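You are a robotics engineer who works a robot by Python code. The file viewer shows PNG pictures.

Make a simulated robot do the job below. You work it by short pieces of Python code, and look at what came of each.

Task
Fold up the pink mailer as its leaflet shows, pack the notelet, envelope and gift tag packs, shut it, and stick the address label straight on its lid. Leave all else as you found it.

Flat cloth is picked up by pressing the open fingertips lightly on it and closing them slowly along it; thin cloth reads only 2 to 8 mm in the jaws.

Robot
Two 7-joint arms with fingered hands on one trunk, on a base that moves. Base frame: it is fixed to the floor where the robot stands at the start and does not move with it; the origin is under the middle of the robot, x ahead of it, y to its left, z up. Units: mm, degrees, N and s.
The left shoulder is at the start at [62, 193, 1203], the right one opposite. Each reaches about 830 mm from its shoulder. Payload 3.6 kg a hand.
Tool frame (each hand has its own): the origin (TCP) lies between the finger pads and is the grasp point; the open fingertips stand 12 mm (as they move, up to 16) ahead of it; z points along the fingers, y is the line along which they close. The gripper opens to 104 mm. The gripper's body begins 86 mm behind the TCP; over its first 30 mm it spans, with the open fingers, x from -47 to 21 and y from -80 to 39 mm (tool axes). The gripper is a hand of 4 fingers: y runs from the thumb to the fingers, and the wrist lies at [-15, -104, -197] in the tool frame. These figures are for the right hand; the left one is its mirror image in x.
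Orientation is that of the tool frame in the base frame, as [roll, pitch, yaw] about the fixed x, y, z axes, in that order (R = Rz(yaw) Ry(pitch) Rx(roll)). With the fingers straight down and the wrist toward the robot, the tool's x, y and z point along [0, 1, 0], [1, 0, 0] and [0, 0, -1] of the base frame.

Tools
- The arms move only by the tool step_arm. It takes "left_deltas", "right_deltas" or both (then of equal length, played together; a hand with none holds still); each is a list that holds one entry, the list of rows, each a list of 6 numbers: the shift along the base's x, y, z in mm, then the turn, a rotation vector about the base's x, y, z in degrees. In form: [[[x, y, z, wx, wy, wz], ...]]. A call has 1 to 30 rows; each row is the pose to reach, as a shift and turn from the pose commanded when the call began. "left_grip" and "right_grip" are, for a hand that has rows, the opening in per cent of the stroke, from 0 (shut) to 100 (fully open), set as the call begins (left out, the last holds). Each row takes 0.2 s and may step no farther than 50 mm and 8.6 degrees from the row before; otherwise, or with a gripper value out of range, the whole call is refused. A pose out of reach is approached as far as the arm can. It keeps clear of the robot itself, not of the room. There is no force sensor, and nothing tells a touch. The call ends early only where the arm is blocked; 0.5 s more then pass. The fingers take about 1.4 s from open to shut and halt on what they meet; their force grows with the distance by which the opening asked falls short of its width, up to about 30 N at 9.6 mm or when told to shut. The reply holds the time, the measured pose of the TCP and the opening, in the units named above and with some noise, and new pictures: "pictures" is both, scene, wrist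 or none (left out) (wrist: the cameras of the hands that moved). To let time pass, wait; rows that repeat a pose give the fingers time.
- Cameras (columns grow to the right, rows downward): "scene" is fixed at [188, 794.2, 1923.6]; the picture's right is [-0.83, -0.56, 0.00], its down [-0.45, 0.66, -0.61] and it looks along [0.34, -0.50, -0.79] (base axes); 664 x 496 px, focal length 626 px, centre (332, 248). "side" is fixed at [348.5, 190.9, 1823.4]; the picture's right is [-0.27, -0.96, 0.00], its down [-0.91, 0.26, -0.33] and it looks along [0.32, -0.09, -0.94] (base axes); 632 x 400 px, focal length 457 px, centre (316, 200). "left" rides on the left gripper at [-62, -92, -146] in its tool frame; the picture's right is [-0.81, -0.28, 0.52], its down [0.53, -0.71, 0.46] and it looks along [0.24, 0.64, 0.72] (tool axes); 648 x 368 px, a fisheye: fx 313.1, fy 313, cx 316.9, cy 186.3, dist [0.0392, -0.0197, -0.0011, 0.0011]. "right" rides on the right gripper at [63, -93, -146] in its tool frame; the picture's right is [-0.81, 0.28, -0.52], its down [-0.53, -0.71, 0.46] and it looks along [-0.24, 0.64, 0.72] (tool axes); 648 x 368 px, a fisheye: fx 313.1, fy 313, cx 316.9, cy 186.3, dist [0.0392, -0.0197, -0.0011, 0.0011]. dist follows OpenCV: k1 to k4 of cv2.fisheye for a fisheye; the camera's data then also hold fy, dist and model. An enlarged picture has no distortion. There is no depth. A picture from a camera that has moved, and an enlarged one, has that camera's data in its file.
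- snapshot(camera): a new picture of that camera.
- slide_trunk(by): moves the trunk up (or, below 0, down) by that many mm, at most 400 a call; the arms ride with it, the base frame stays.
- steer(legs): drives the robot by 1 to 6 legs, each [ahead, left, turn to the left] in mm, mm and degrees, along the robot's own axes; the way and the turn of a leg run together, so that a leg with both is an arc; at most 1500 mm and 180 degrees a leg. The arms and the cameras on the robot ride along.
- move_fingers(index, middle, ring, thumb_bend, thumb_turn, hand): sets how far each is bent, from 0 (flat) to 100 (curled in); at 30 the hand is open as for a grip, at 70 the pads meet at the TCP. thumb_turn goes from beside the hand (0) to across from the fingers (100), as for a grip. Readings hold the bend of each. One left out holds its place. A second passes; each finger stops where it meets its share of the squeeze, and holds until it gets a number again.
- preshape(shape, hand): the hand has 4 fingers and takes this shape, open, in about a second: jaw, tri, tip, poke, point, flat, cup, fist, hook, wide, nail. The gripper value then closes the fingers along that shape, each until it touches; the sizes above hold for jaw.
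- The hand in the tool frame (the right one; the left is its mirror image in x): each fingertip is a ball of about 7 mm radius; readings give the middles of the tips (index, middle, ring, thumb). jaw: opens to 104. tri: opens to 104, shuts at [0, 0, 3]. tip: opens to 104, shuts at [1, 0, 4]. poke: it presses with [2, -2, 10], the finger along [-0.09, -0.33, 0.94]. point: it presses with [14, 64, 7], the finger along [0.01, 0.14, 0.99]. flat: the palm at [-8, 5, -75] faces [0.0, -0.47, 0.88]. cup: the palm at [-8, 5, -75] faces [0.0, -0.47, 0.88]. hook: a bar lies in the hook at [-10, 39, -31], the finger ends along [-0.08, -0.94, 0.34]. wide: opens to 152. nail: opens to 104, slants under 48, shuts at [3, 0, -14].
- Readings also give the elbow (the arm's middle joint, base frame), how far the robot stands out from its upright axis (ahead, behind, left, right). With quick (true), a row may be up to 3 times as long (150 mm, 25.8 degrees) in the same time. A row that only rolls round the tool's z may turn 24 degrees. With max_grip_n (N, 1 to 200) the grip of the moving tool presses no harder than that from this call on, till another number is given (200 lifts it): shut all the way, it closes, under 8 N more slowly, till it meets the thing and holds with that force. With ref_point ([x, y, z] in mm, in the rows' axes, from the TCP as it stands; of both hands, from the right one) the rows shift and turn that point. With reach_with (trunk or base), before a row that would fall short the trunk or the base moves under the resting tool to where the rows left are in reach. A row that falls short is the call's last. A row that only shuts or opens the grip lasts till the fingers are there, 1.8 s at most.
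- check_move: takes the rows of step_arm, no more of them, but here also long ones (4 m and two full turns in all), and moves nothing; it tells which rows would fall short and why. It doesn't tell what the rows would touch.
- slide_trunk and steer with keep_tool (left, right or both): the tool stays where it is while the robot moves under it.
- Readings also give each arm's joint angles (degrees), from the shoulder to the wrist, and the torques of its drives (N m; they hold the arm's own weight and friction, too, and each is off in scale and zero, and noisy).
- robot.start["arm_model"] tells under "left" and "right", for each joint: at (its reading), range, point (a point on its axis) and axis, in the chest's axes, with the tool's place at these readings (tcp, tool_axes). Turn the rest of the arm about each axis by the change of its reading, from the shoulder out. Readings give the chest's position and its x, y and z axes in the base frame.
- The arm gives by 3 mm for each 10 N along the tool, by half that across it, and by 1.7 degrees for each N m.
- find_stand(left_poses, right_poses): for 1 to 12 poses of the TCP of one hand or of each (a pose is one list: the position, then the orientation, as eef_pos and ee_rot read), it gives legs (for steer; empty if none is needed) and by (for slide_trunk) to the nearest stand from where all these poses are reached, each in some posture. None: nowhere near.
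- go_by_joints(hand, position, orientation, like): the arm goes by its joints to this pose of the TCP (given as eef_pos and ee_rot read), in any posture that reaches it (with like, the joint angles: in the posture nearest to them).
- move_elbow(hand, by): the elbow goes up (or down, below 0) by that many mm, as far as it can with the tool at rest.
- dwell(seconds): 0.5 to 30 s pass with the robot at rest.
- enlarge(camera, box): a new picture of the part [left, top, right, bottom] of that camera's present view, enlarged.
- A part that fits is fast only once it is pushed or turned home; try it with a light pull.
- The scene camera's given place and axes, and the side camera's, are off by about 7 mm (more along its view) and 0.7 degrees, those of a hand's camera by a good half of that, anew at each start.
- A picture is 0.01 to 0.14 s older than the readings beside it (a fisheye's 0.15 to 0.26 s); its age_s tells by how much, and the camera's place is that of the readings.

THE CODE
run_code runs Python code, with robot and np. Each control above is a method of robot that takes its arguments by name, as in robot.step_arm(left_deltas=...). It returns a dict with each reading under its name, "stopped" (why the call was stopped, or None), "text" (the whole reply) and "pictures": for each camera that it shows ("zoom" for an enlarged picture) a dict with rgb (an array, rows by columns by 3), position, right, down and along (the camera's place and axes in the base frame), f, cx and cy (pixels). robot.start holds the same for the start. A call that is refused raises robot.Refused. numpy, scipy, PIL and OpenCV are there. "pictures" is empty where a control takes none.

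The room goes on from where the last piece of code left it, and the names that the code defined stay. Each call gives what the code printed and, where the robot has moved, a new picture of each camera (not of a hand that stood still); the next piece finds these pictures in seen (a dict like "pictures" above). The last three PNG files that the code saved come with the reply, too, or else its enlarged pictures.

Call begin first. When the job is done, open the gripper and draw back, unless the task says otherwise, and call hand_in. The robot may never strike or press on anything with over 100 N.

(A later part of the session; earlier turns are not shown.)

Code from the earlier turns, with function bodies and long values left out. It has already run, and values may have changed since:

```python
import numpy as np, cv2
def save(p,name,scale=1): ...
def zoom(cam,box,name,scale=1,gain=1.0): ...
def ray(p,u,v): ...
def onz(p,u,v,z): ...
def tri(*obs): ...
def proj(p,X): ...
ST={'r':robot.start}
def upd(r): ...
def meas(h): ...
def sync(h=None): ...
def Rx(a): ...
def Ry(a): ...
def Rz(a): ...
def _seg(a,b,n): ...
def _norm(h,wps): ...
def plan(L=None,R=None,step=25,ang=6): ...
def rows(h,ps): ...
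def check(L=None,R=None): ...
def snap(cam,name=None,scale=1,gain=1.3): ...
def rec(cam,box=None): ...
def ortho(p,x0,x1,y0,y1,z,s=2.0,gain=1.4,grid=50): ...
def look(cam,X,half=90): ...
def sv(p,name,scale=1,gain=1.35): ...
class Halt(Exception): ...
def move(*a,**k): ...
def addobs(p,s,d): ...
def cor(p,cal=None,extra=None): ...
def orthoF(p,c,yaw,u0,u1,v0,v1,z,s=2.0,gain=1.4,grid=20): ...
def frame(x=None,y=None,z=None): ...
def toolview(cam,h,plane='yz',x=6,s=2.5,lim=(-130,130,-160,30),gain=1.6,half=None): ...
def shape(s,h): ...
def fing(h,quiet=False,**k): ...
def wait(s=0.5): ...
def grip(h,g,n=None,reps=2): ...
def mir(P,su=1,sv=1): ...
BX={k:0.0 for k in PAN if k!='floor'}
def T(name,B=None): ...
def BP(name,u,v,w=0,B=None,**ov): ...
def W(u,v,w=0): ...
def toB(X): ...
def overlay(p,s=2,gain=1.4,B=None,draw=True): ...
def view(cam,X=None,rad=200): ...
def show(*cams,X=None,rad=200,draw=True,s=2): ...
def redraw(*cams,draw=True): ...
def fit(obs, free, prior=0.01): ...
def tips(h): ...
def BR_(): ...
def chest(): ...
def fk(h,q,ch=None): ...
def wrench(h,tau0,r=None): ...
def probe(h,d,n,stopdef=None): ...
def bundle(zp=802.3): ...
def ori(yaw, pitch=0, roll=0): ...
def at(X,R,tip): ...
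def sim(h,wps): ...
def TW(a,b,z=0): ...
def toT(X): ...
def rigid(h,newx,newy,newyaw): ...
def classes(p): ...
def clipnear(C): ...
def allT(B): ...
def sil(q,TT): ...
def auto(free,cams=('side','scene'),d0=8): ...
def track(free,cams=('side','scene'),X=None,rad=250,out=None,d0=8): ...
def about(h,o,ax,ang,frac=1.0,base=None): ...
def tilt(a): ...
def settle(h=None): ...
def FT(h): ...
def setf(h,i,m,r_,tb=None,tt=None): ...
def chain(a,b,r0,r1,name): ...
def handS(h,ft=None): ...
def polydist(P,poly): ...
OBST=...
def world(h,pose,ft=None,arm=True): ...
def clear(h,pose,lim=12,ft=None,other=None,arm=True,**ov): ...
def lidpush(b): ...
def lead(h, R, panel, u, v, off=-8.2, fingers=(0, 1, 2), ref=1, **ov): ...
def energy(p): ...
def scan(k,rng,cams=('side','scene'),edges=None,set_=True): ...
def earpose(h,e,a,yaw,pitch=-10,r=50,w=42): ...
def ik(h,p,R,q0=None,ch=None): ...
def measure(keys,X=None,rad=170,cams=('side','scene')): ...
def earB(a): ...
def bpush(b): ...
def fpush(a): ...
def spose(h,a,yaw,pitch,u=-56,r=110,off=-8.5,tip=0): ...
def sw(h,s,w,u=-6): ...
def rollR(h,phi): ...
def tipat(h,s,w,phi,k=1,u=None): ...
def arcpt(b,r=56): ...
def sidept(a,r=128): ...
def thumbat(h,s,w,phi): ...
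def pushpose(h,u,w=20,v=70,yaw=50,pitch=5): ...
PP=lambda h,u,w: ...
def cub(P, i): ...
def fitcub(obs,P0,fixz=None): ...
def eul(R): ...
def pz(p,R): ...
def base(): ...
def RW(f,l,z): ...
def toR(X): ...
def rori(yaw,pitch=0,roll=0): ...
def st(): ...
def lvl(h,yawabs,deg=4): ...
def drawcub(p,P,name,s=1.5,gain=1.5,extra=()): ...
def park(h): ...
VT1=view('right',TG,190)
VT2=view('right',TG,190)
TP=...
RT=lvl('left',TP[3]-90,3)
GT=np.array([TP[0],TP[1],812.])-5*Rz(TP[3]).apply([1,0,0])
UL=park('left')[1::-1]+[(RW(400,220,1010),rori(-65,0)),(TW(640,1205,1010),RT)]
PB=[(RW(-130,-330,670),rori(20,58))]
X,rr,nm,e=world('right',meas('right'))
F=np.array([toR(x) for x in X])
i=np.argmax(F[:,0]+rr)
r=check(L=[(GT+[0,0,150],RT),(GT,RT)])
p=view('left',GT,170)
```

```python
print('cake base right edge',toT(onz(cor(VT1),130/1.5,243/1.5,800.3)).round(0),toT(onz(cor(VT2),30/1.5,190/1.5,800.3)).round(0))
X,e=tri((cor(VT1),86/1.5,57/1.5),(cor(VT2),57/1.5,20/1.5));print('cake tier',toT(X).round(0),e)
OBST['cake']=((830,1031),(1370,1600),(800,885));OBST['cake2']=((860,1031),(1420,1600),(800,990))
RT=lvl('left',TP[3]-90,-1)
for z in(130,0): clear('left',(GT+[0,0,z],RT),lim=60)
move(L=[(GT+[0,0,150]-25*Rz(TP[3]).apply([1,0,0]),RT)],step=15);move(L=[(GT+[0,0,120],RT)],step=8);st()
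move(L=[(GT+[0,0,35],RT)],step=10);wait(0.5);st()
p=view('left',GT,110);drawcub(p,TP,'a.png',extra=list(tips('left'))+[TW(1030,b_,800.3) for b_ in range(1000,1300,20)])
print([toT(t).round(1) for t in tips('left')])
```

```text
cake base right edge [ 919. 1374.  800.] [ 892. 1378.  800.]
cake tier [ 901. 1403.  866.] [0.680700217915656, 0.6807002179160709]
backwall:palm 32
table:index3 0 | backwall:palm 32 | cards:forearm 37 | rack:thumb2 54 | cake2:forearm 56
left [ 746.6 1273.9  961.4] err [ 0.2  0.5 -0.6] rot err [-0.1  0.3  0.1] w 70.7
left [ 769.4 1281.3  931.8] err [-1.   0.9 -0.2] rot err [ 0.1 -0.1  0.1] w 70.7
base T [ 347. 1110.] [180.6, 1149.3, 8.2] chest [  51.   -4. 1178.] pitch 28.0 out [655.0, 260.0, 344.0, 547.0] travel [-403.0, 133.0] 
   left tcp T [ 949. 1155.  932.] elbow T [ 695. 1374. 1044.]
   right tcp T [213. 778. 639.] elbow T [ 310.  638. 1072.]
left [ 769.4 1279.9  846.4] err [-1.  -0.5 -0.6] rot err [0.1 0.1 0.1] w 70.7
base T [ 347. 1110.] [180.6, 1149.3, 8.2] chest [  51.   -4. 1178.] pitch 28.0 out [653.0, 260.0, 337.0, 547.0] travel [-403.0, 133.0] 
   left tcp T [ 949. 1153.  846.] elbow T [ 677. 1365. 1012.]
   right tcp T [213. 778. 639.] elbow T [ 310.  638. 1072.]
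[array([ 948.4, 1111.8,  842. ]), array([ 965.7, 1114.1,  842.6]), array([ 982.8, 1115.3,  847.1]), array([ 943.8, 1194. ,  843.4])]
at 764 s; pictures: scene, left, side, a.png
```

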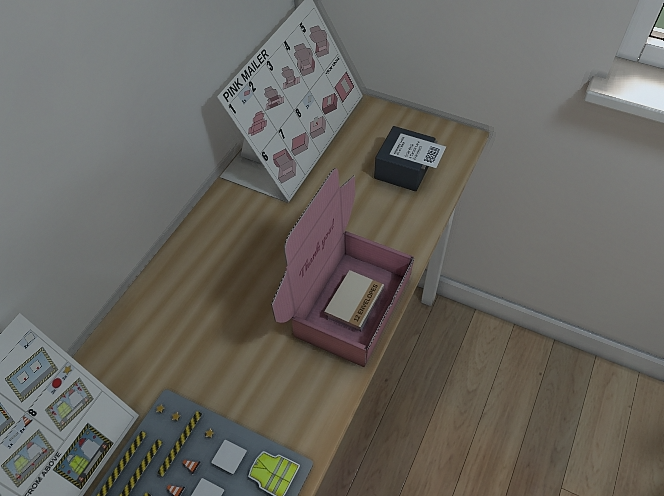

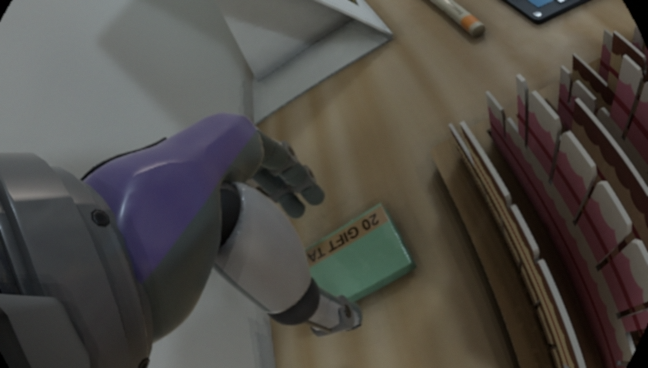

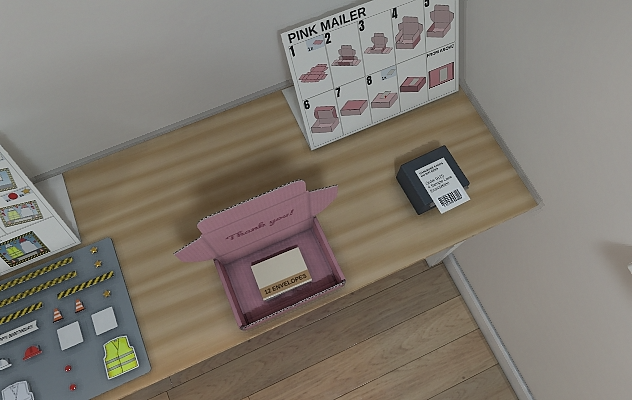

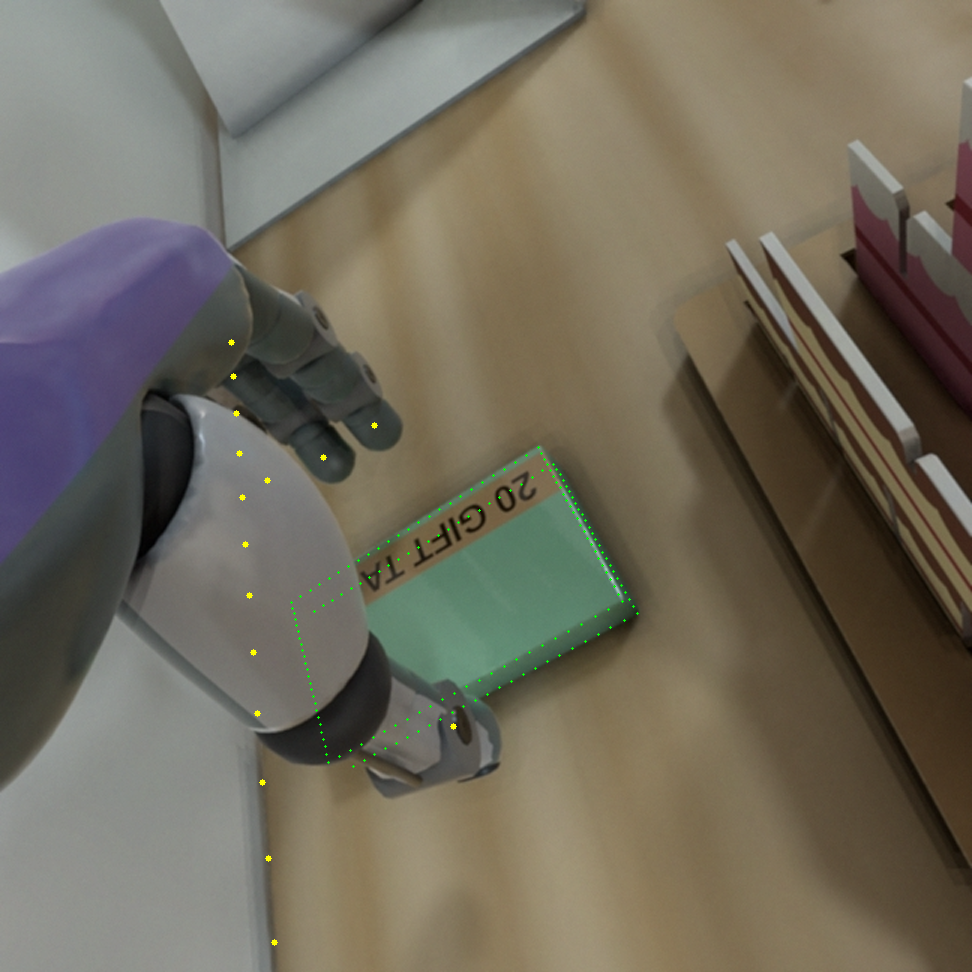

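```python
move(L=[(GT+[0,0,12],RT)],step=8);move(L=[(GT+[0,0,2],RT)],step=3);wait(0.5)
print([toT(t).round(1) for t in tips('left')])
grip('left',0,14,6);settle('left');zT=meas('left')[0].copy();print(zT)
move(L=[(GT+[0,0,14],RT)],step=4);move(L=[(GT+[0,0,45],RT)],step=8);wait(0.5)
print(ST['r']['left_width'],FT('left'))
TH=TP.copy();TH[:3]+=meas('left')[0]-zT
p=view('left',meas('left')[0],110);drawcub(p,TH,'a.png',extra=list(tips('left')))
```

```text
left [ 768.9 1280.3  825.8] err [-1.5 -0.1  1.8] rot err [0.1 0.  0.2] w 70.7
left [ 769.8 1280.8  815.4] err [-0.6  0.4  1.4] rot err [-0.   0.1  0.1] w 70.7
[array([ 948.5, 1113.1,  810.6]), array([ 965.9, 1115.5,  811.2]), array([ 982.9, 1116.6,  815.8]), array([ 944.1, 1195.4,  812.2])]
left w 40.6 [56.0, 56.0, 57.0, 53.0, 100.0] [[-6.1, 25.3, 4.3], [10.8, 25.0, 3.5], [27.9, 23.4, -0.7], [-0.9, -34.2, 2.8]] 
left [56.0, 56.0, 57.0, 53.0, 100.0] [[-6.1, 25.3, 4.3], [10.8, 25.0, 3.5], [26.3, 24.1, -0.3], [-0.9, -34.2, 2.8]]
[ 769.6 1280.9  815.2]
left [ 769.9 1280.3  826.9] err [-0.5 -0.1  0.9] rot err [ 0.1 -0.1  0.1] w 40.6
left [ 768.2 1281.   858.1] err [-2.2  0.6  1.1] rot err [ 0.1 -0.1  0.1] w 40.6
40.6 [[ -6.1  25.3   4.3]
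 [  9.7  25.2   4.2]
 [ 26.7  25.2  -0.9]
 [ -0.3 -34.2   2.5]]
at 772 s; pictures: scene, left, side, a.png
```

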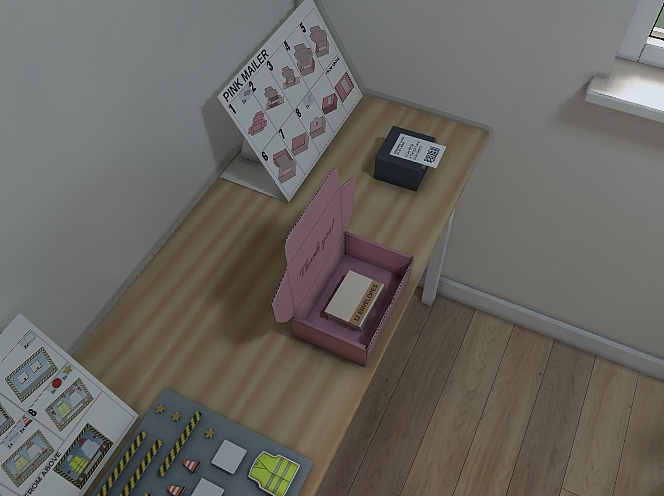

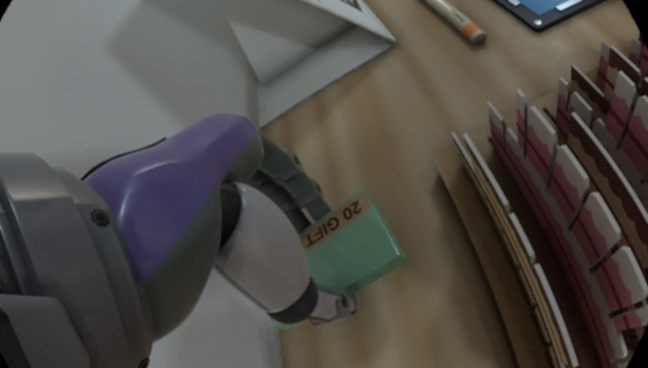

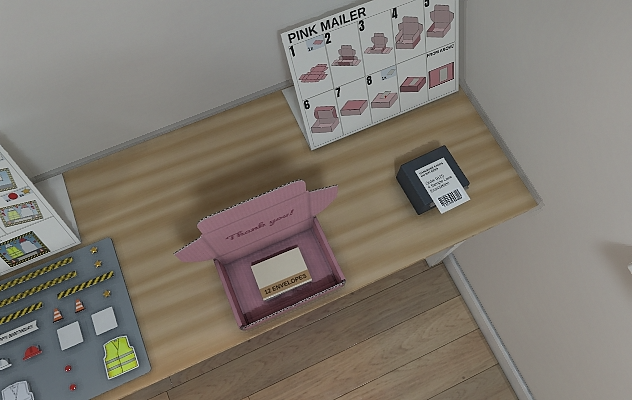

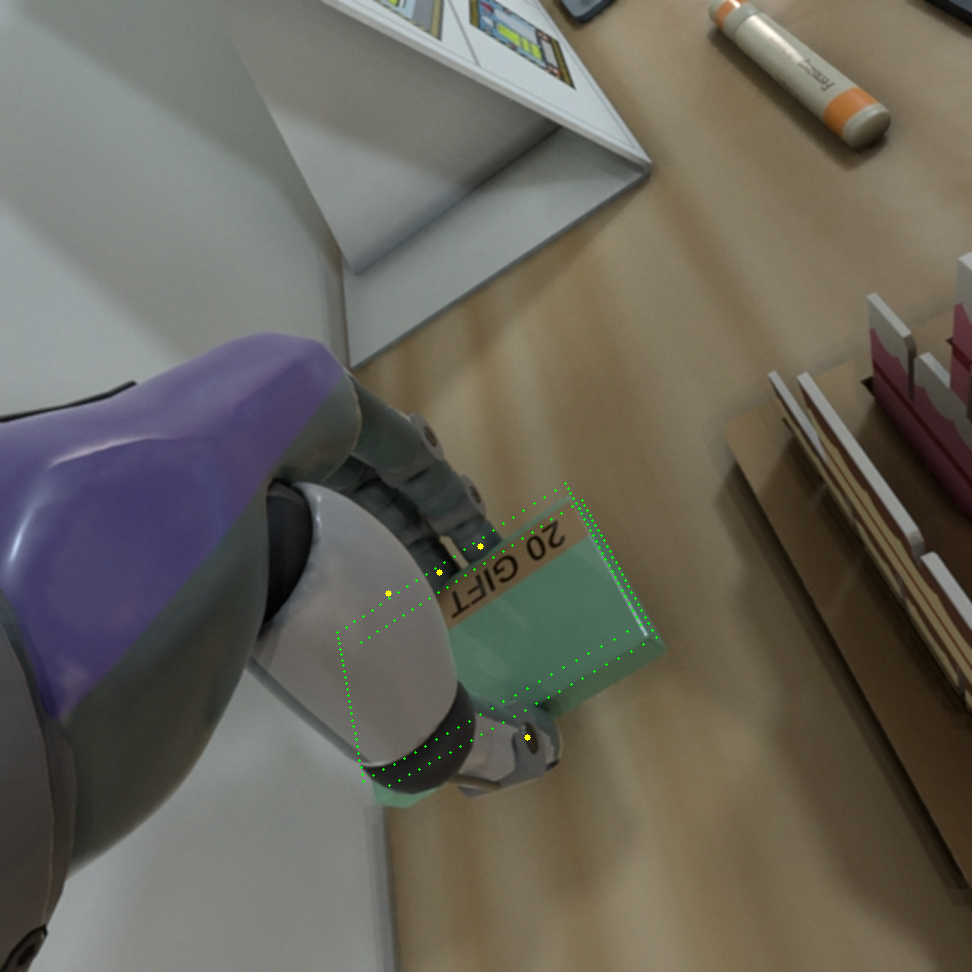

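```python
move(L=[(GT+[0,0,140],RT),(GT+[0,0,165]-40*Rz(TP[3]).apply([1,0,0]),RT)],step=14)
upd(robot.slide_trunk(by=40));sync()
upd(robot.steer(legs=[[-290,0,0]]));sync();st()
RB=lvl('left',BX['yaw'],-1)
move(R=[park('right')[-1]],step=30)
move(L=[(RW(470,190,1000),rori(-30,0))],step=20,ang=6);st()
print(ST['r']['left_width'])
```

```text
left [ 729.2 1267.8  976.6] err [-2.8 -1.4 -0.4] rot err [ 0.2 -0.   0.1] w 40.6
base T [  63. 1112.] [-100.4, 1108.8, 8.0] chest [  35.   -1. 1221.] pitch 24.0 out [616.0, 260.0, 347.0, 543.0] travel [-443.0, 93.0] 
   left tcp T [ 620. 1151. 1017.] elbow T [ 391. 1380. 1081.]
   right tcp T [-75. 780. 679.] elbow T [  -3.  647. 1112.]
right [-36.5 784.3 640. ] err [-1.8 -0.5  0. ] rot err [-0.1  0.2 -0.2] w 89.2
left [ 338.2 1362.8  998.7] err [ 0.   0.5 -1.3] rot err [-0.2 -0.2 -0.2] w 40.6
base T [  63. 1111.] [-100.8, 1108.7, 8.0] chest [  35.   -1. 1221.] pitch 24.0 out [544.0, 260.0, 479.0, 537.0] travel [-443.0, 93.0] 
   left tcp T [ 534. 1298.  999.] elbow T [ 263. 1509. 1029.]
   right tcp T [ 79. 781. 640.] elbow T [  33.  651. 1069.]
40.6
at 782 s; pictures: scene, right, left, side
```

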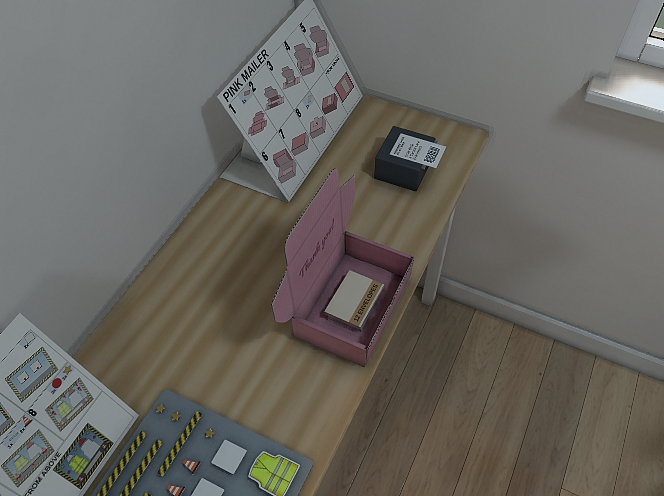

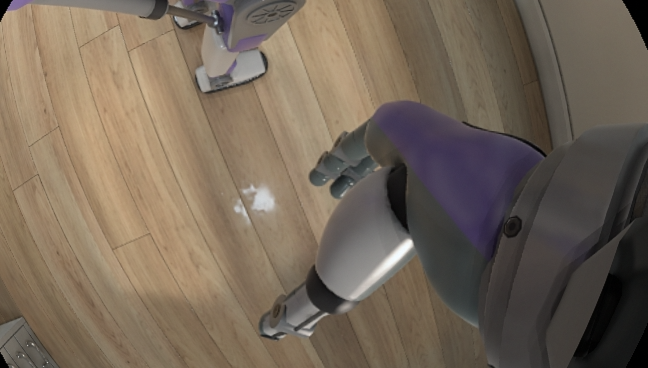

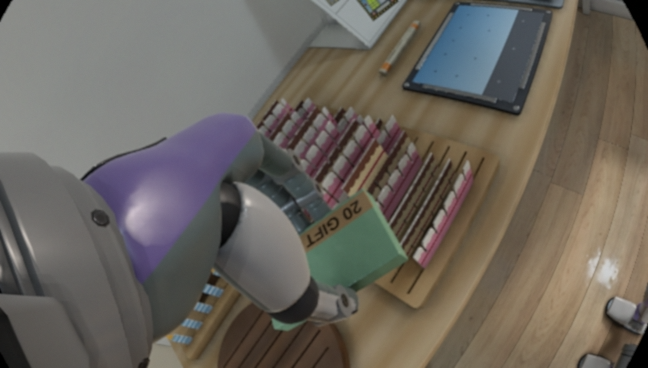

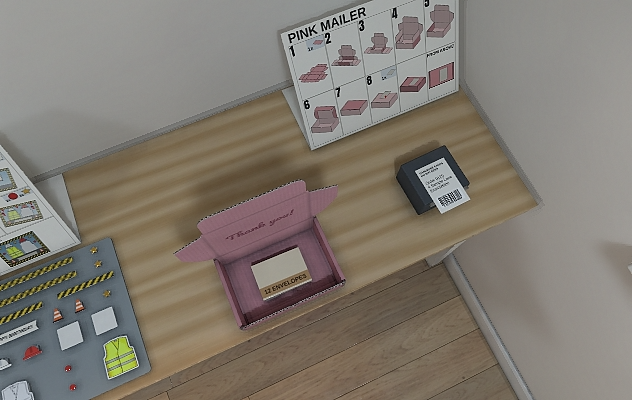

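```python
upd(robot.steer(legs=[[0,-900,0.4]]));sync();st()
WP=[(W(-25,200,170),ori(-15)),(W(-10,60,130),RB),(W(0,-4,110),RB)]
for w in WP+[(W(8,-4,41),RB)]: clear('left',w,lim=25)
move(L=WP,step=22)
track(['lid'],X=W(0,0,100),rad=240,d0=2,out=['side'])
print(ST['r']['left_width'])
```

```text
base T [ 56. 214.] [23.8, 219.7, 8.5] chest [  41.   -2. 1222.] pitch 24.0 out [544.0, 260.0, 478.0, 537.0] travel [-443.0, 93.0] 
   left tcp T [532. 405. 999.] elbow T [ 262.  618. 1029.]
   right tcp T [  82. -116.  641.] elbow T [  32. -245. 1067.]
free
free
free
lid:middle1 17 | lid:middle2 17 | B:middle1 17 | B:middle2 17 | lid:ring1 20 | lid:ring2 20 | B:ring1 20 | B:ring2 20
left [550.5 208.8 911.2] err [ 0.4  0.3 -0.3] rot err [ 0.2 -0.2 -0.2] w 40.2
auto {'x': 549.3, 'y': 212.5, 'yaw': 7.9, 'lid': 0.6} 4322 T [574.6 129.7]
40.2
at 793 s; pictures: scene, right, left, side, a.png
```

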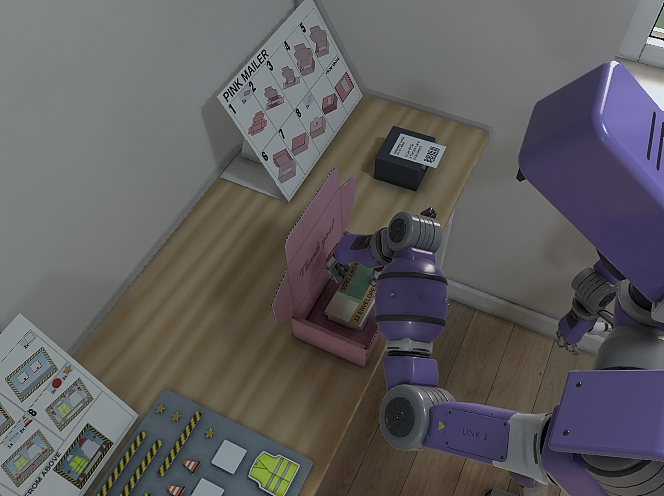

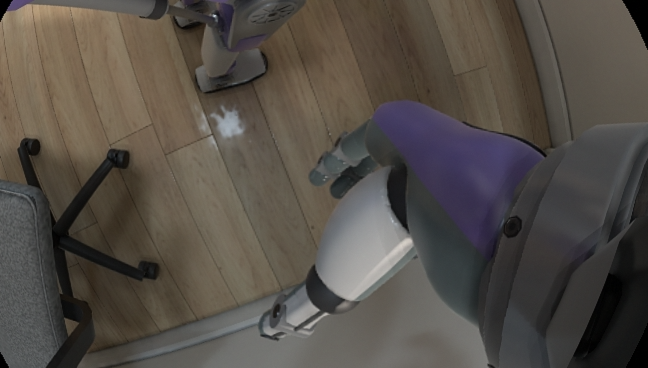

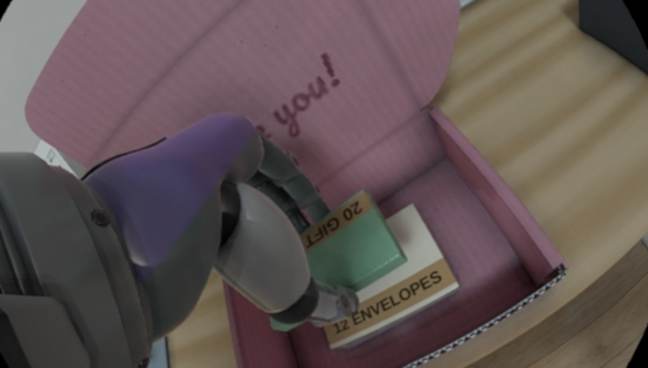

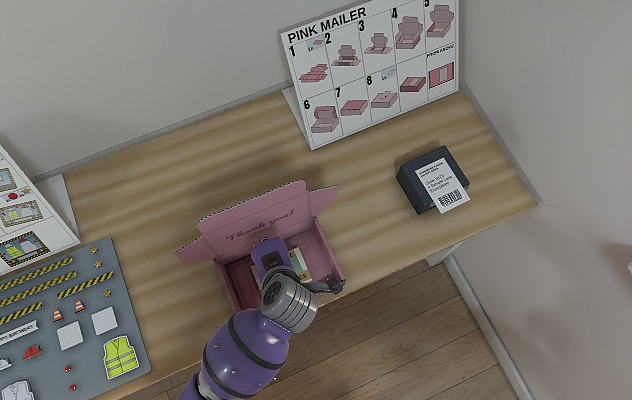

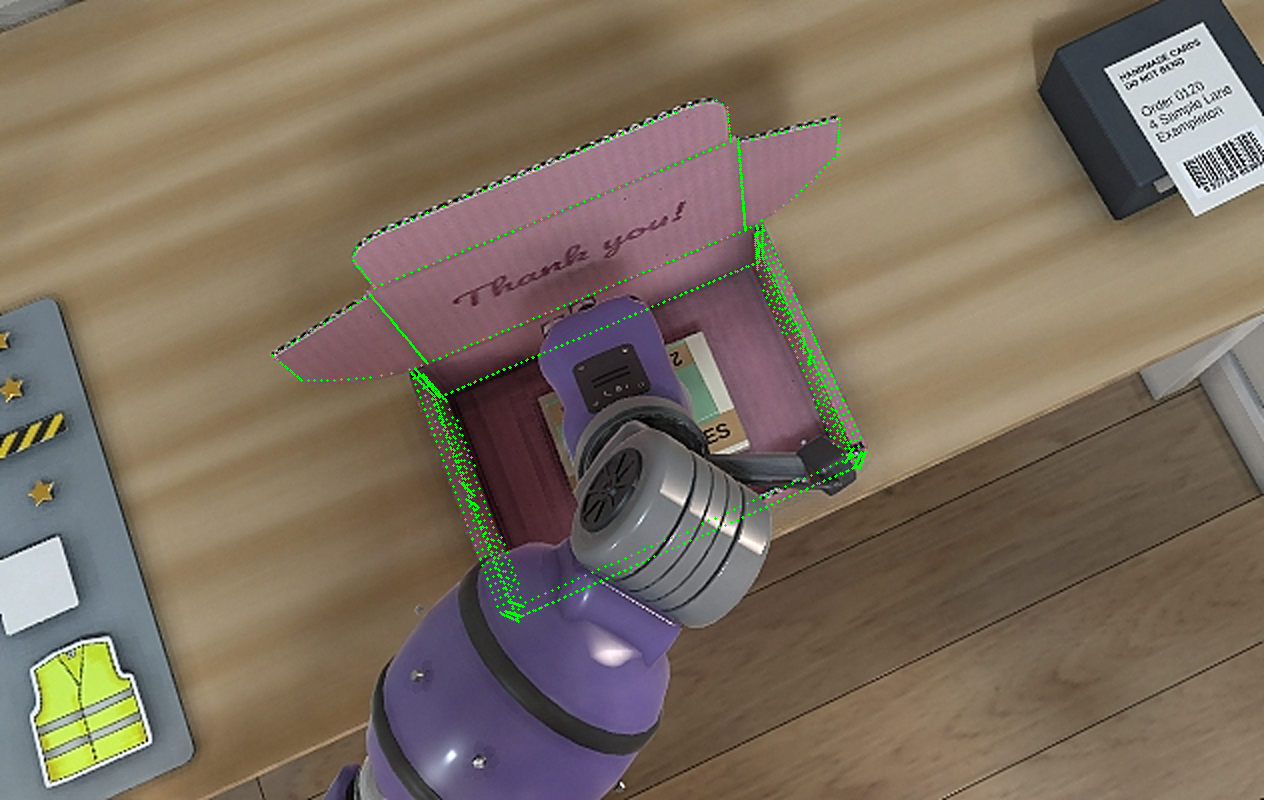

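```python
move(L=[(W(7,-4,55),RB)],step=10)
move(L=[(W(7,-4,39),RB)],step=3);wait(0.5);print(toB(meas('left')[0]))
grip('left',62,200,5);settle('left')
move(L=[(W(5,-4,60),RB),(W(-10,-3,120),RB)],step=12)
move(L=[(W(-50,200,140),ori(-25))],step=30)
track(['lid'],X=W(0,0,100),rad=240,d0=2,out=[])
show('side','scene',X=W(0,0,30),rad=150,draw=False)
```

```text
left [556.9 207.2 857.4] err [ 0.1 -2.3  0.9] rot err [ 0.1 -0.3 -0.3] w 40.2
left [556.7 209.2 842.8] err [-0.1 -0.3  2.3] rot err [ 0.1 -0.3 -0.2] w 40.0
[ 6.9 -4.3 41.3]
left w 65.5 [45.0, 45.0, 45.0, 44.0, 99.0] [[-5.6, 39.3, 4.1], [11.3, 38.6, 4.5], [28.9, 40.4, -0.3], [-0.5, -40.8, 3.7]] 
left [45.0, 45.0, 45.0, 44.0, 99.0] [[-5.6, 39.3, 4.1], [11.3, 38.6, 4.5], [28.9, 40.4, -0.3], [-0.5, -40.8, 3.7]]
left [540.8 209.  922.4] err [1.  0.8 0.9] rot err [ 0.  -0.2 -0.4] w 65.5
left [472.6 402.3 943.1] err [ 0.4 -1.4  1.6] rot err [ 0.1 -0.1 -0. ] w 65.5
auto {'x': 549.3, 'y': 212.5, 'yaw': 7.9, 'lid': 0.6} 4253 T [574.6 129.7]
at 803 s; pictures: scene, left, side, a.png, b.png
```

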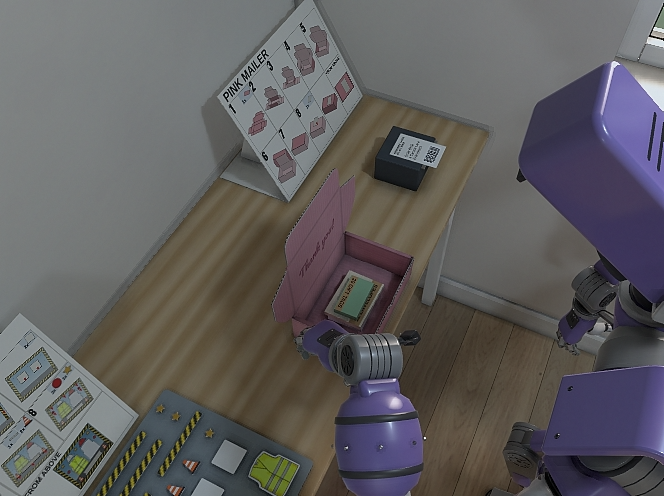

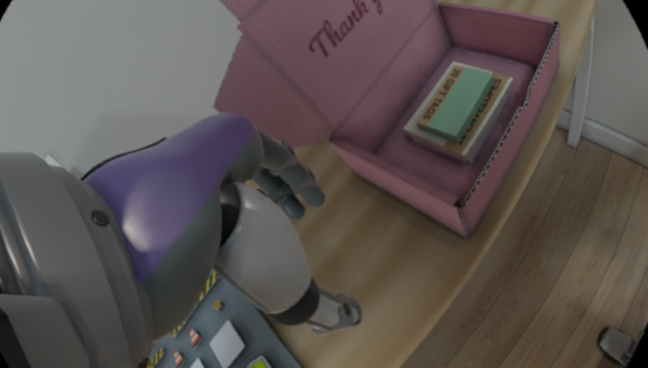

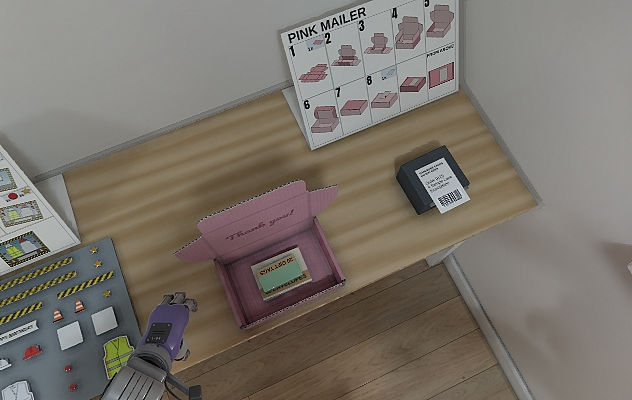

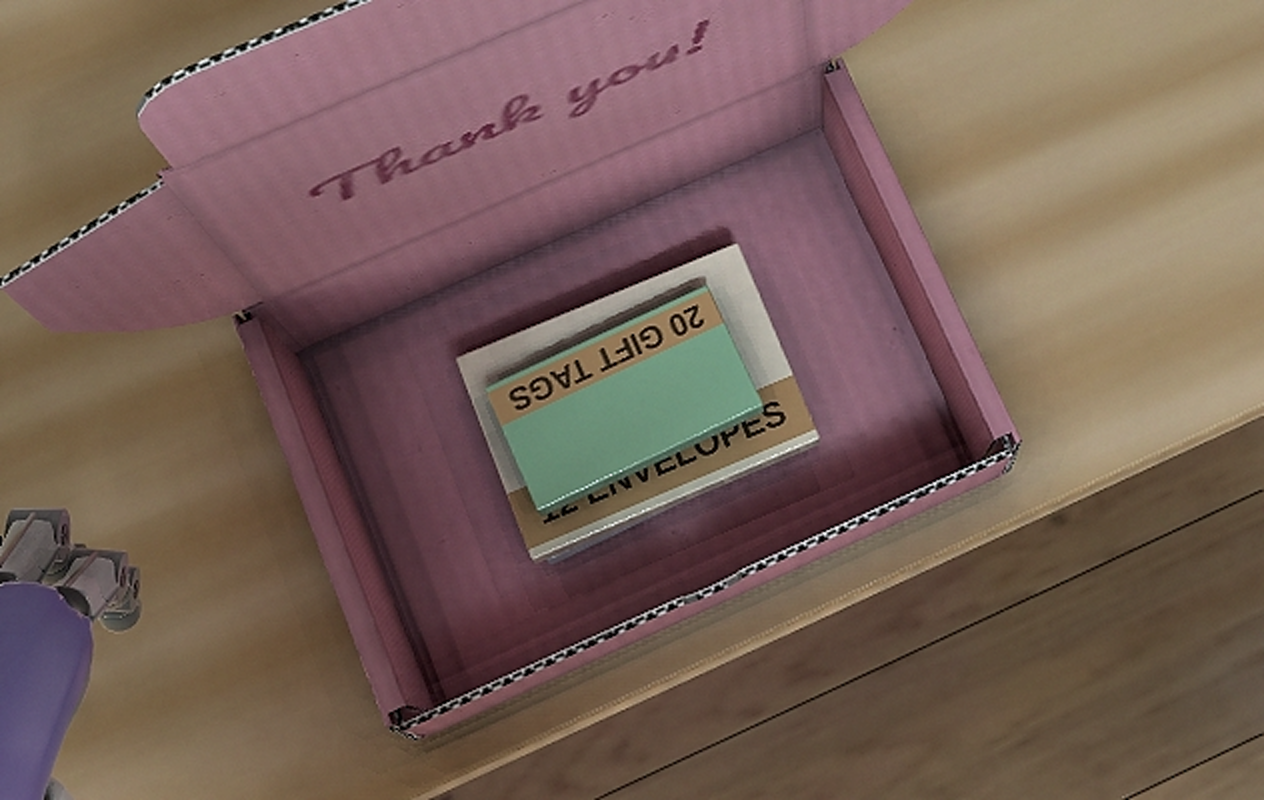

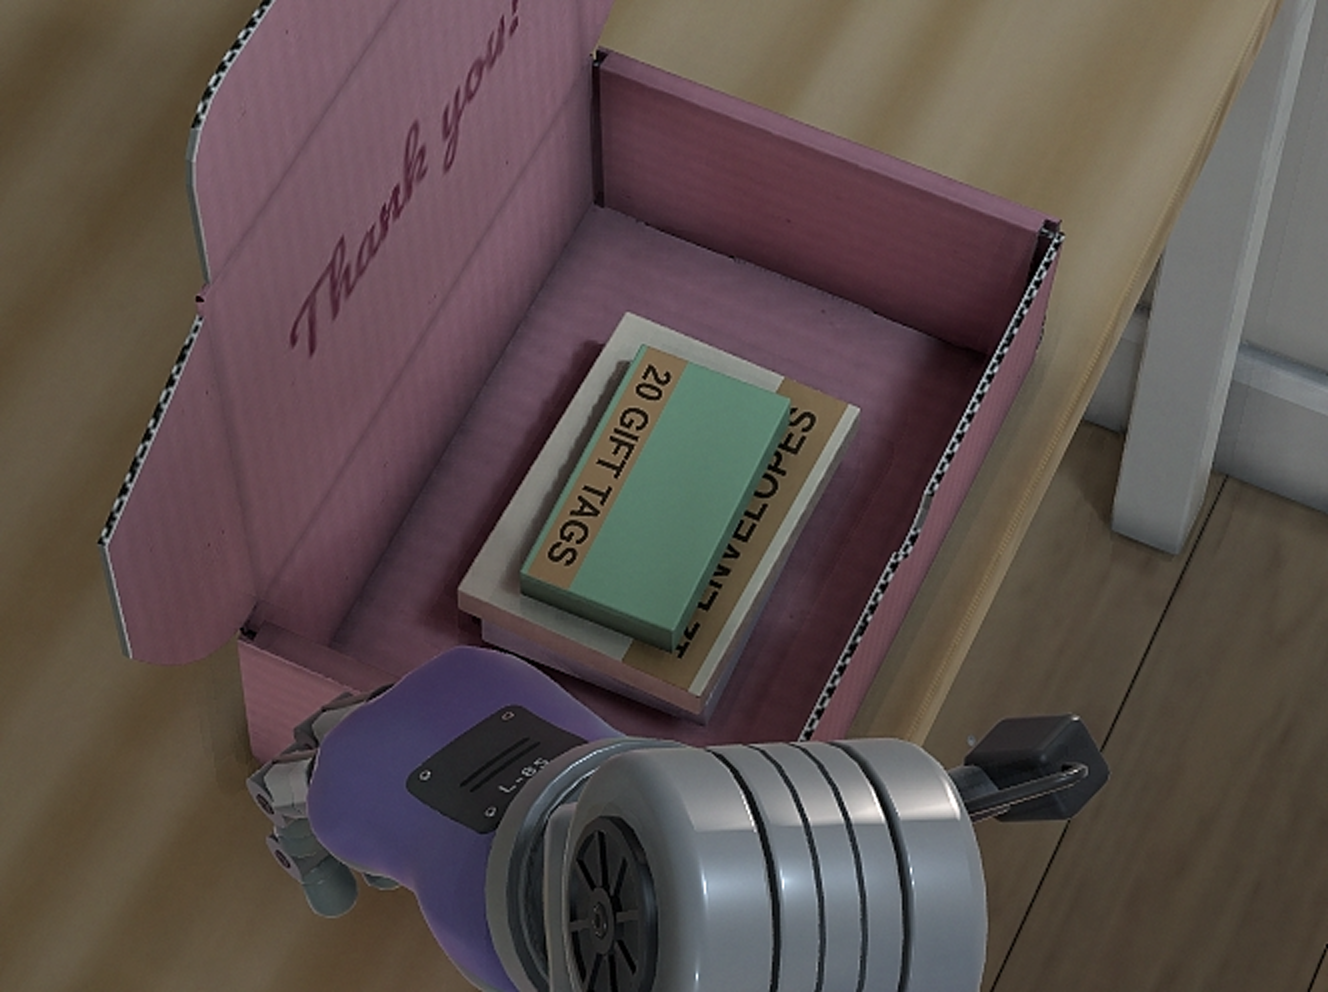

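```python
UR=park('right')[1::-1]+[(TW(440,-60,980),rori(60))]
move(R=UR,step=35,ang=7)
upd(robot.steer(legs=[[80,-15,0]],keep_tool='left'));sync();st()
fing('left',quiet=True,index=0,middle=100,ring=100,thumb_bend=0,thumb_turn=0)
grip('right',36,200,4);settle('left')
def flpose(h,phi,yaw,pitch=-15,s=78,d=48,gap=8.2,**ov):
    k='flL' if h=='left' else 'flR';sg=1 if h=='left' else -1
    return at(BP(k,147.5+s,sg*(107+d),-gap,**{k:phi},**ov),ori(-sg*yaw,pitch),FT(h)[0])
HOLD=(W(-2,-4,49),ori(85))
for z in(60,0): clear('right',(HOLD[0]+[0,0,z],HOLD[1]),lim=30)
yw=lambda phi: np.interp(phi,[-20,0,45,90,125],[92,92,88,72,55])
for phi in(-20,0,30,60,90,110,125):
    print(phi,end=' ');clear('left',flpose('left',phi,yw(phi)),lim=12,other=HOLD,flL=max(phi,2))
sim('left',[flpose('left',phi,yw(phi)) for phi in(-20,45,90,125)])
```

```text
right [443.2   5.3 979.2] err [-0.8  0.1 -0.8] rot err [ 0.4 -0.1  0.3] w 89.2
base T [136. 194.] [106.5, 212.2, 8.7] chest [  37.    5. 1222.] pitch 24.0 out [465.0, 260.0, 504.0, 571.0] travel [-443.0, 93.0] 
   left tcp T [525. 329. 943.] elbow T [ 308.  626. 1044.]
   right tcp T [517. -76. 979.] elbow T [ 222. -303. 1223.]
right w 37.7 [56.0, 56.0, 56.0, 56.0, 100.0] [[5.6, 25.3, 3.8], [-11.1, 26.3, 4.1], [-26.6, 26.6, 0.0], [-0.4, -27.2, 2.1]] 
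left [0.0, 100.0, 100.0, 0.0, 3.0] [[-12.8, 96.8, -25.4], [10.3, -7.3, -57.2], [24.4, -10.7, -62.3], [-106.1, -46.1, -90.4]]
free
free
-20 free
0 flL:index3 2 | flL:index2 3
30 flL:index3 -0 | flL:index2 7
60 flL:index3 0 | flL:index2 11
90 flL:index3 0
110 flL:index3 0
125 flL:index3 -0
[ 74.  23. -21.  53.  83. -96. -84.] 0.0 elbow [ 352.7  563.8 1047.8] wrist [ 637.1  615.5 1063.8]
[ 58.  29. -15.  79.  86. -93. -70.] 0.0 elbow [ 287.1  587.1 1002.2] wrist [ 569.   605.4 1065.8]
[ 42.  29.  -8. 105.  75. -83. -49.] 0.0 elbow [219.4 578.4 960.6] wrist [ 488.   558.3 1066.5]
[ 32.  22.  -8. 121.  55. -78. -29.] 0.0 elbow [181.2 539.1 929.9] wrist [ 433.1  497.  1066.4]
at 814 s; pictures: scene, right, left, side
```

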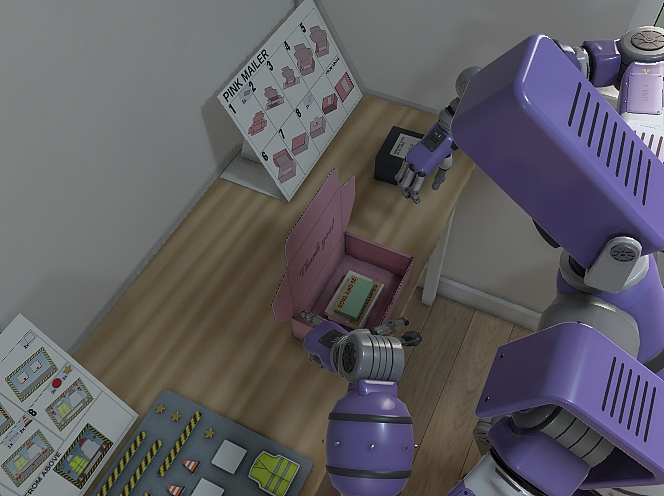

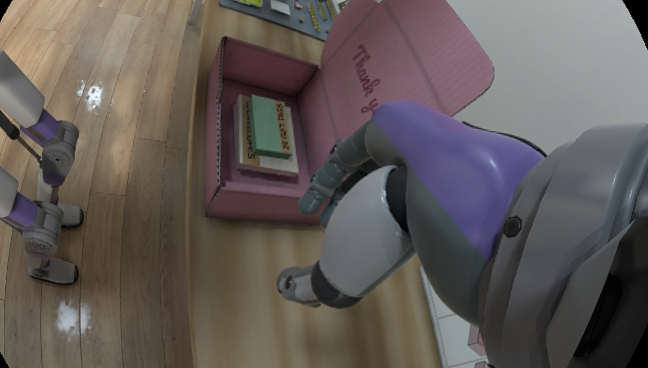

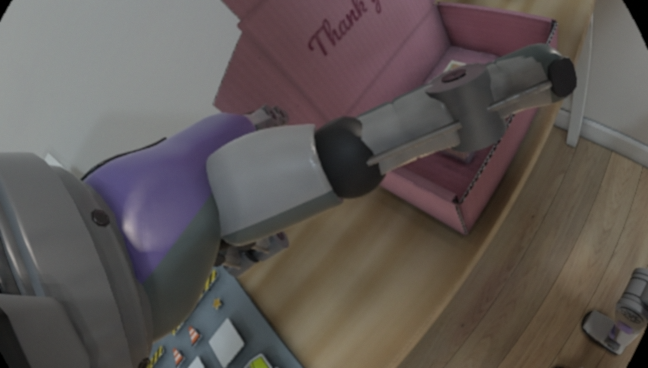

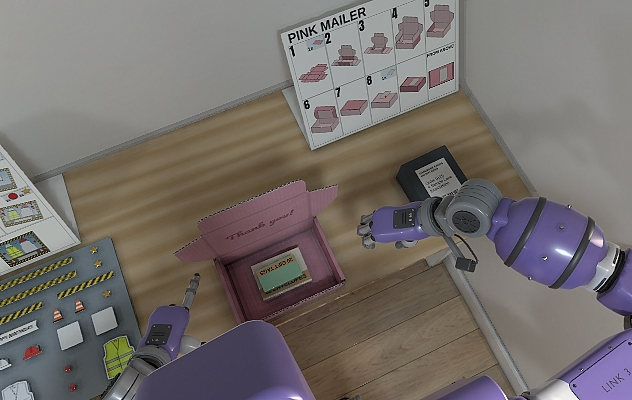

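```python
WR=[(W(-30,-130,160),ori(75)),(W(-5,-10,120),ori(85)),(W(-2,-4,65),ori(85))]
tp=lambda h,u,v,w,yaw,pitch=-15: at(W(u,v,w),ori(yaw,pitch),FT(h)[0])
WL=[tp('left',20,215,160,-60,-10),tp('left',60,215,150,-85),tp('left',105,205,150,-92),flpose('left',-20,92)]
for w in WR: clear('right',w,lim=30)
for w in WL: clear('left',w,lim=30)
move(R=WR,step=22);move(L=WL,step=22)
move(R=[(W(-2,-4,42),ori(85))],step=4);wait(0.6);print([toB(t).round(1) for t in tips('right')]);st()
show('side','scene',X=W(40,50,120),rad=200)
```

```text
free
free
free
free
free
free
flL:index3 17 | flL:index2 19 | flL:index1 25
right [547.8 209.2 865.6] err [-0.1  0.9 -0.9] rot err [-0.1 -0.   0.1] w 38.0
left [638.3 463.  898.1] err [ 0.4  0.1 -2.3] rot err [-0.1 -0.1  0.3] w 168.7
right [547.4 210.9 855.3] err [-0.5  2.6 11.8] rot err [ 0.  -0.4 -0. ] w 36.8
[array([-6.1, 23.9, 49.8]), array([11.1, 23.9, 49.9]), array([26.6, 22.8, 54.1]), array([ -3. , -28. ,  50.8])]
base T [137. 194.] [106.6, 212.2, 8.7] chest [  36.    3. 1222.] pitch 23.9 out [627.0, 260.0, 425.0, 436.0] travel [-443.0, 93.0] 
   left tcp T [698. 365. 899.] elbow T [ 428.  537. 1071.]
   right tcp T [572. 128. 855.] elbow T [ 358. -159. 1005.]
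at 823 s; pictures: scene, right, left, side, a.png, b.png
```

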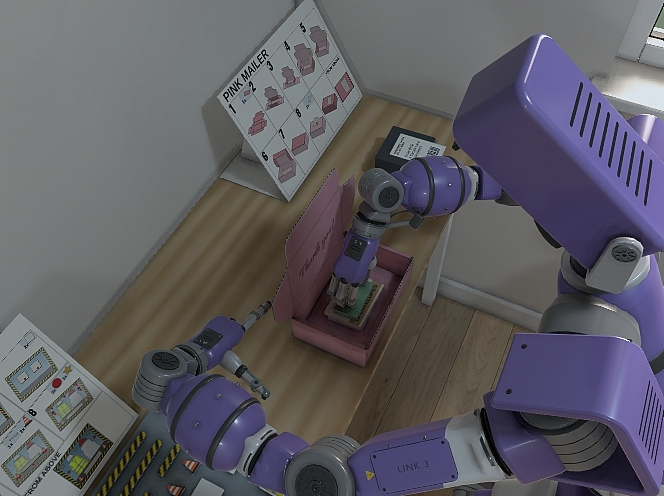

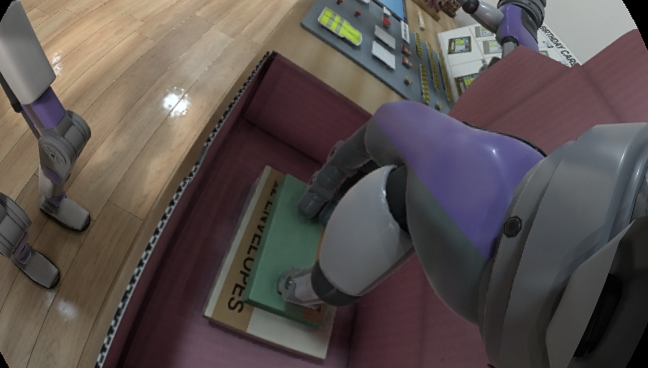

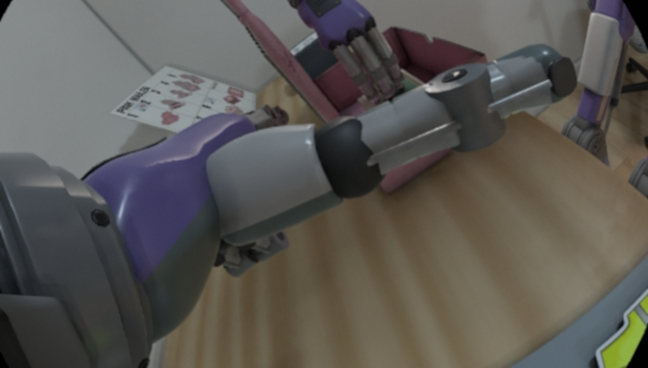

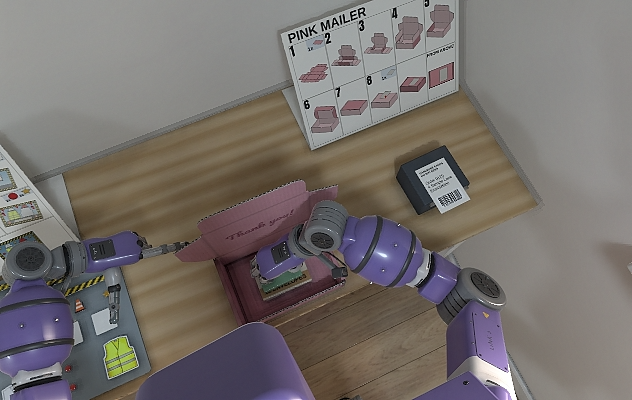

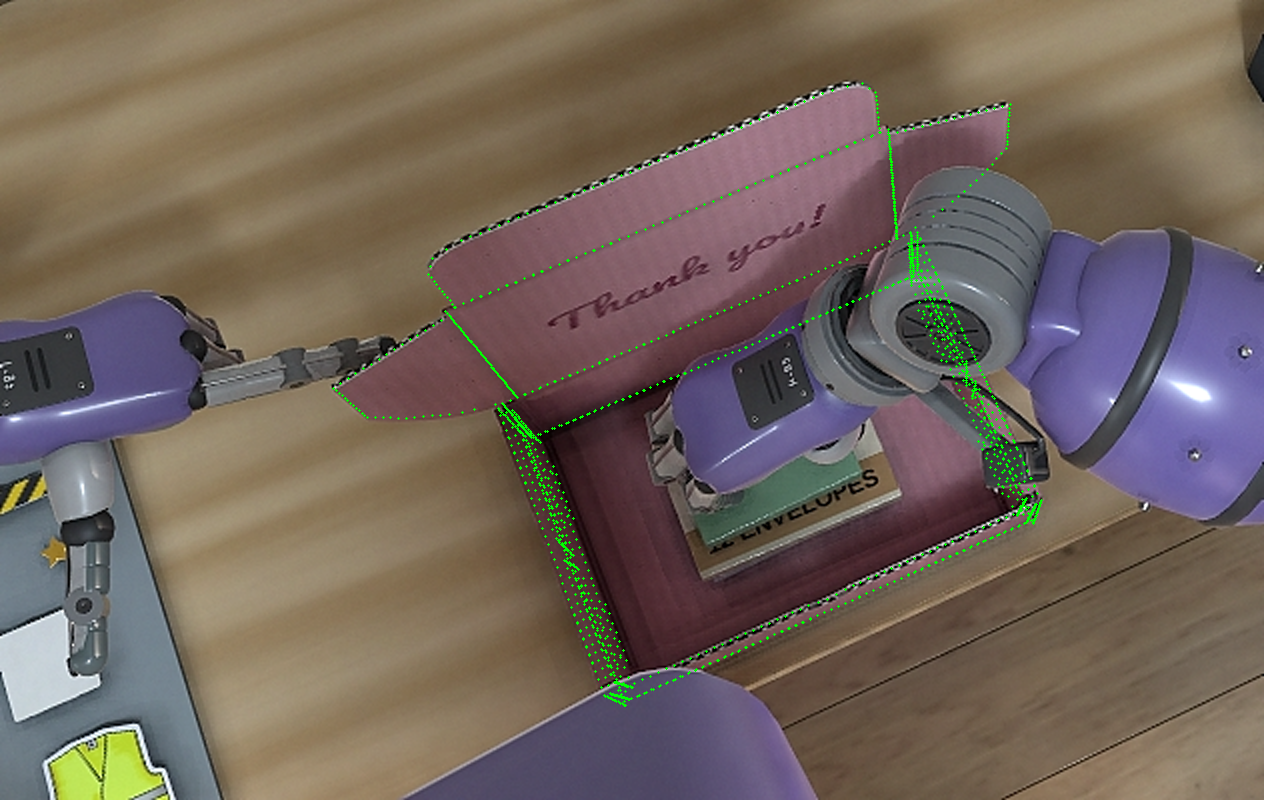

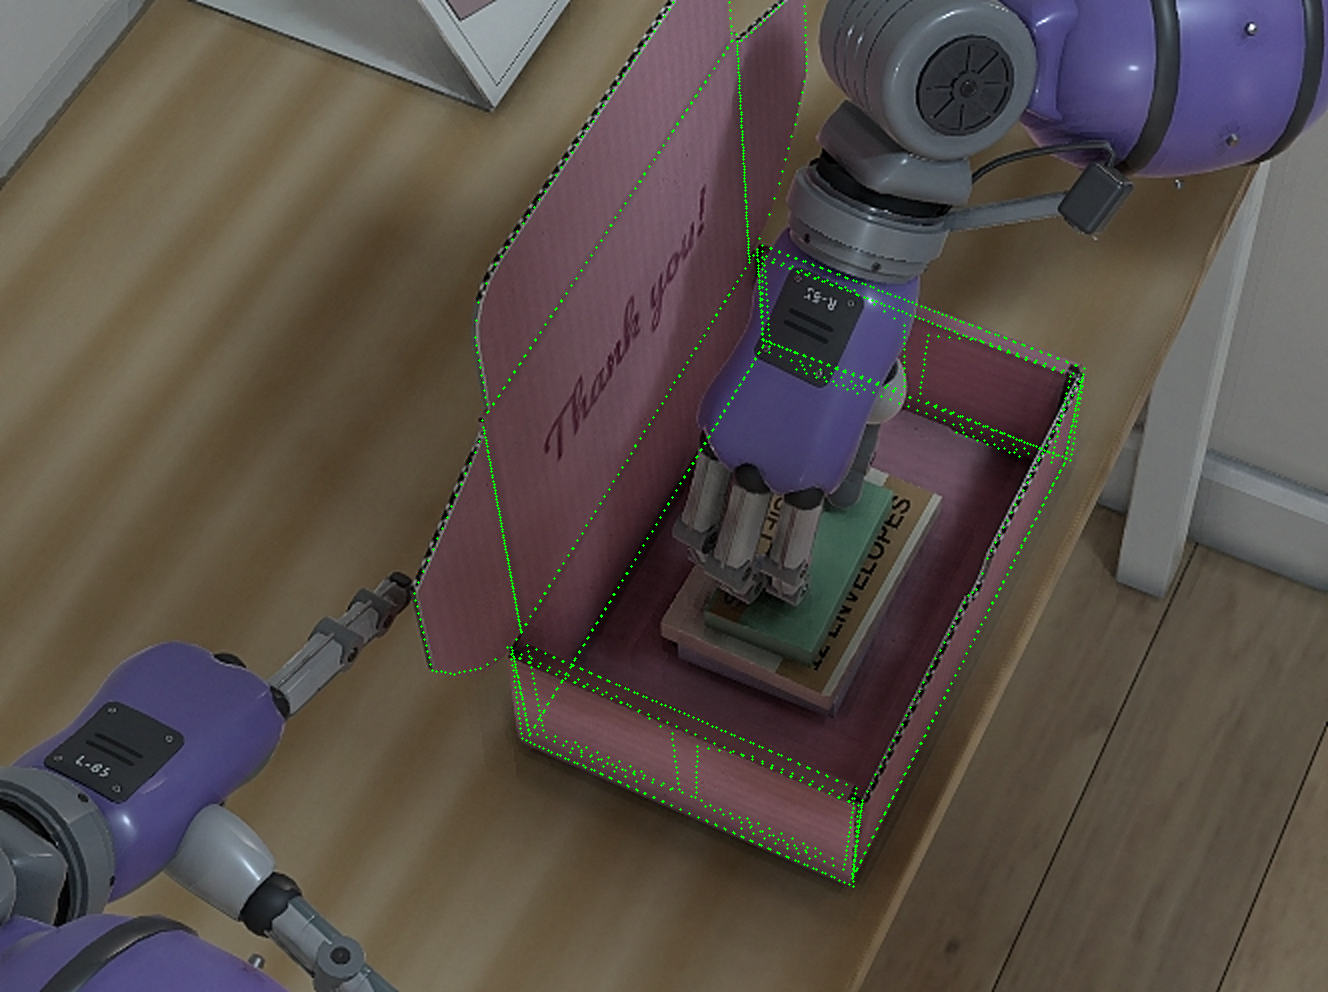

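```python
move(R=[(W(-2,-4,48.5),ori(85))],step=4)
move(L=[flpose('left',a,yw(a)) for a in range(-10,51,6)],step=8);wait(0.5)
BX['flL']=45;track(['lid','flL'],X=W(40,50,120),rad=200,d0=4)
```

```text
right [547.6 209.  855.9] err [-0.3  0.7  5.9] rot err [-0.  -0.   0.1] w 37.7
left [573.2 451.4 905.4] err [-0.9  2.3  1.4] rot err [-0.2  0.1  0.3] w 169.6
auto {'x': 546.5, 'y': 212.2, 'yaw': 9.5, 'lid': 13.8, 'flL': 17.3} 4705 T [571.7 129.7]
at 828 s; pictures: scene, left, side, a.png, b.png
```

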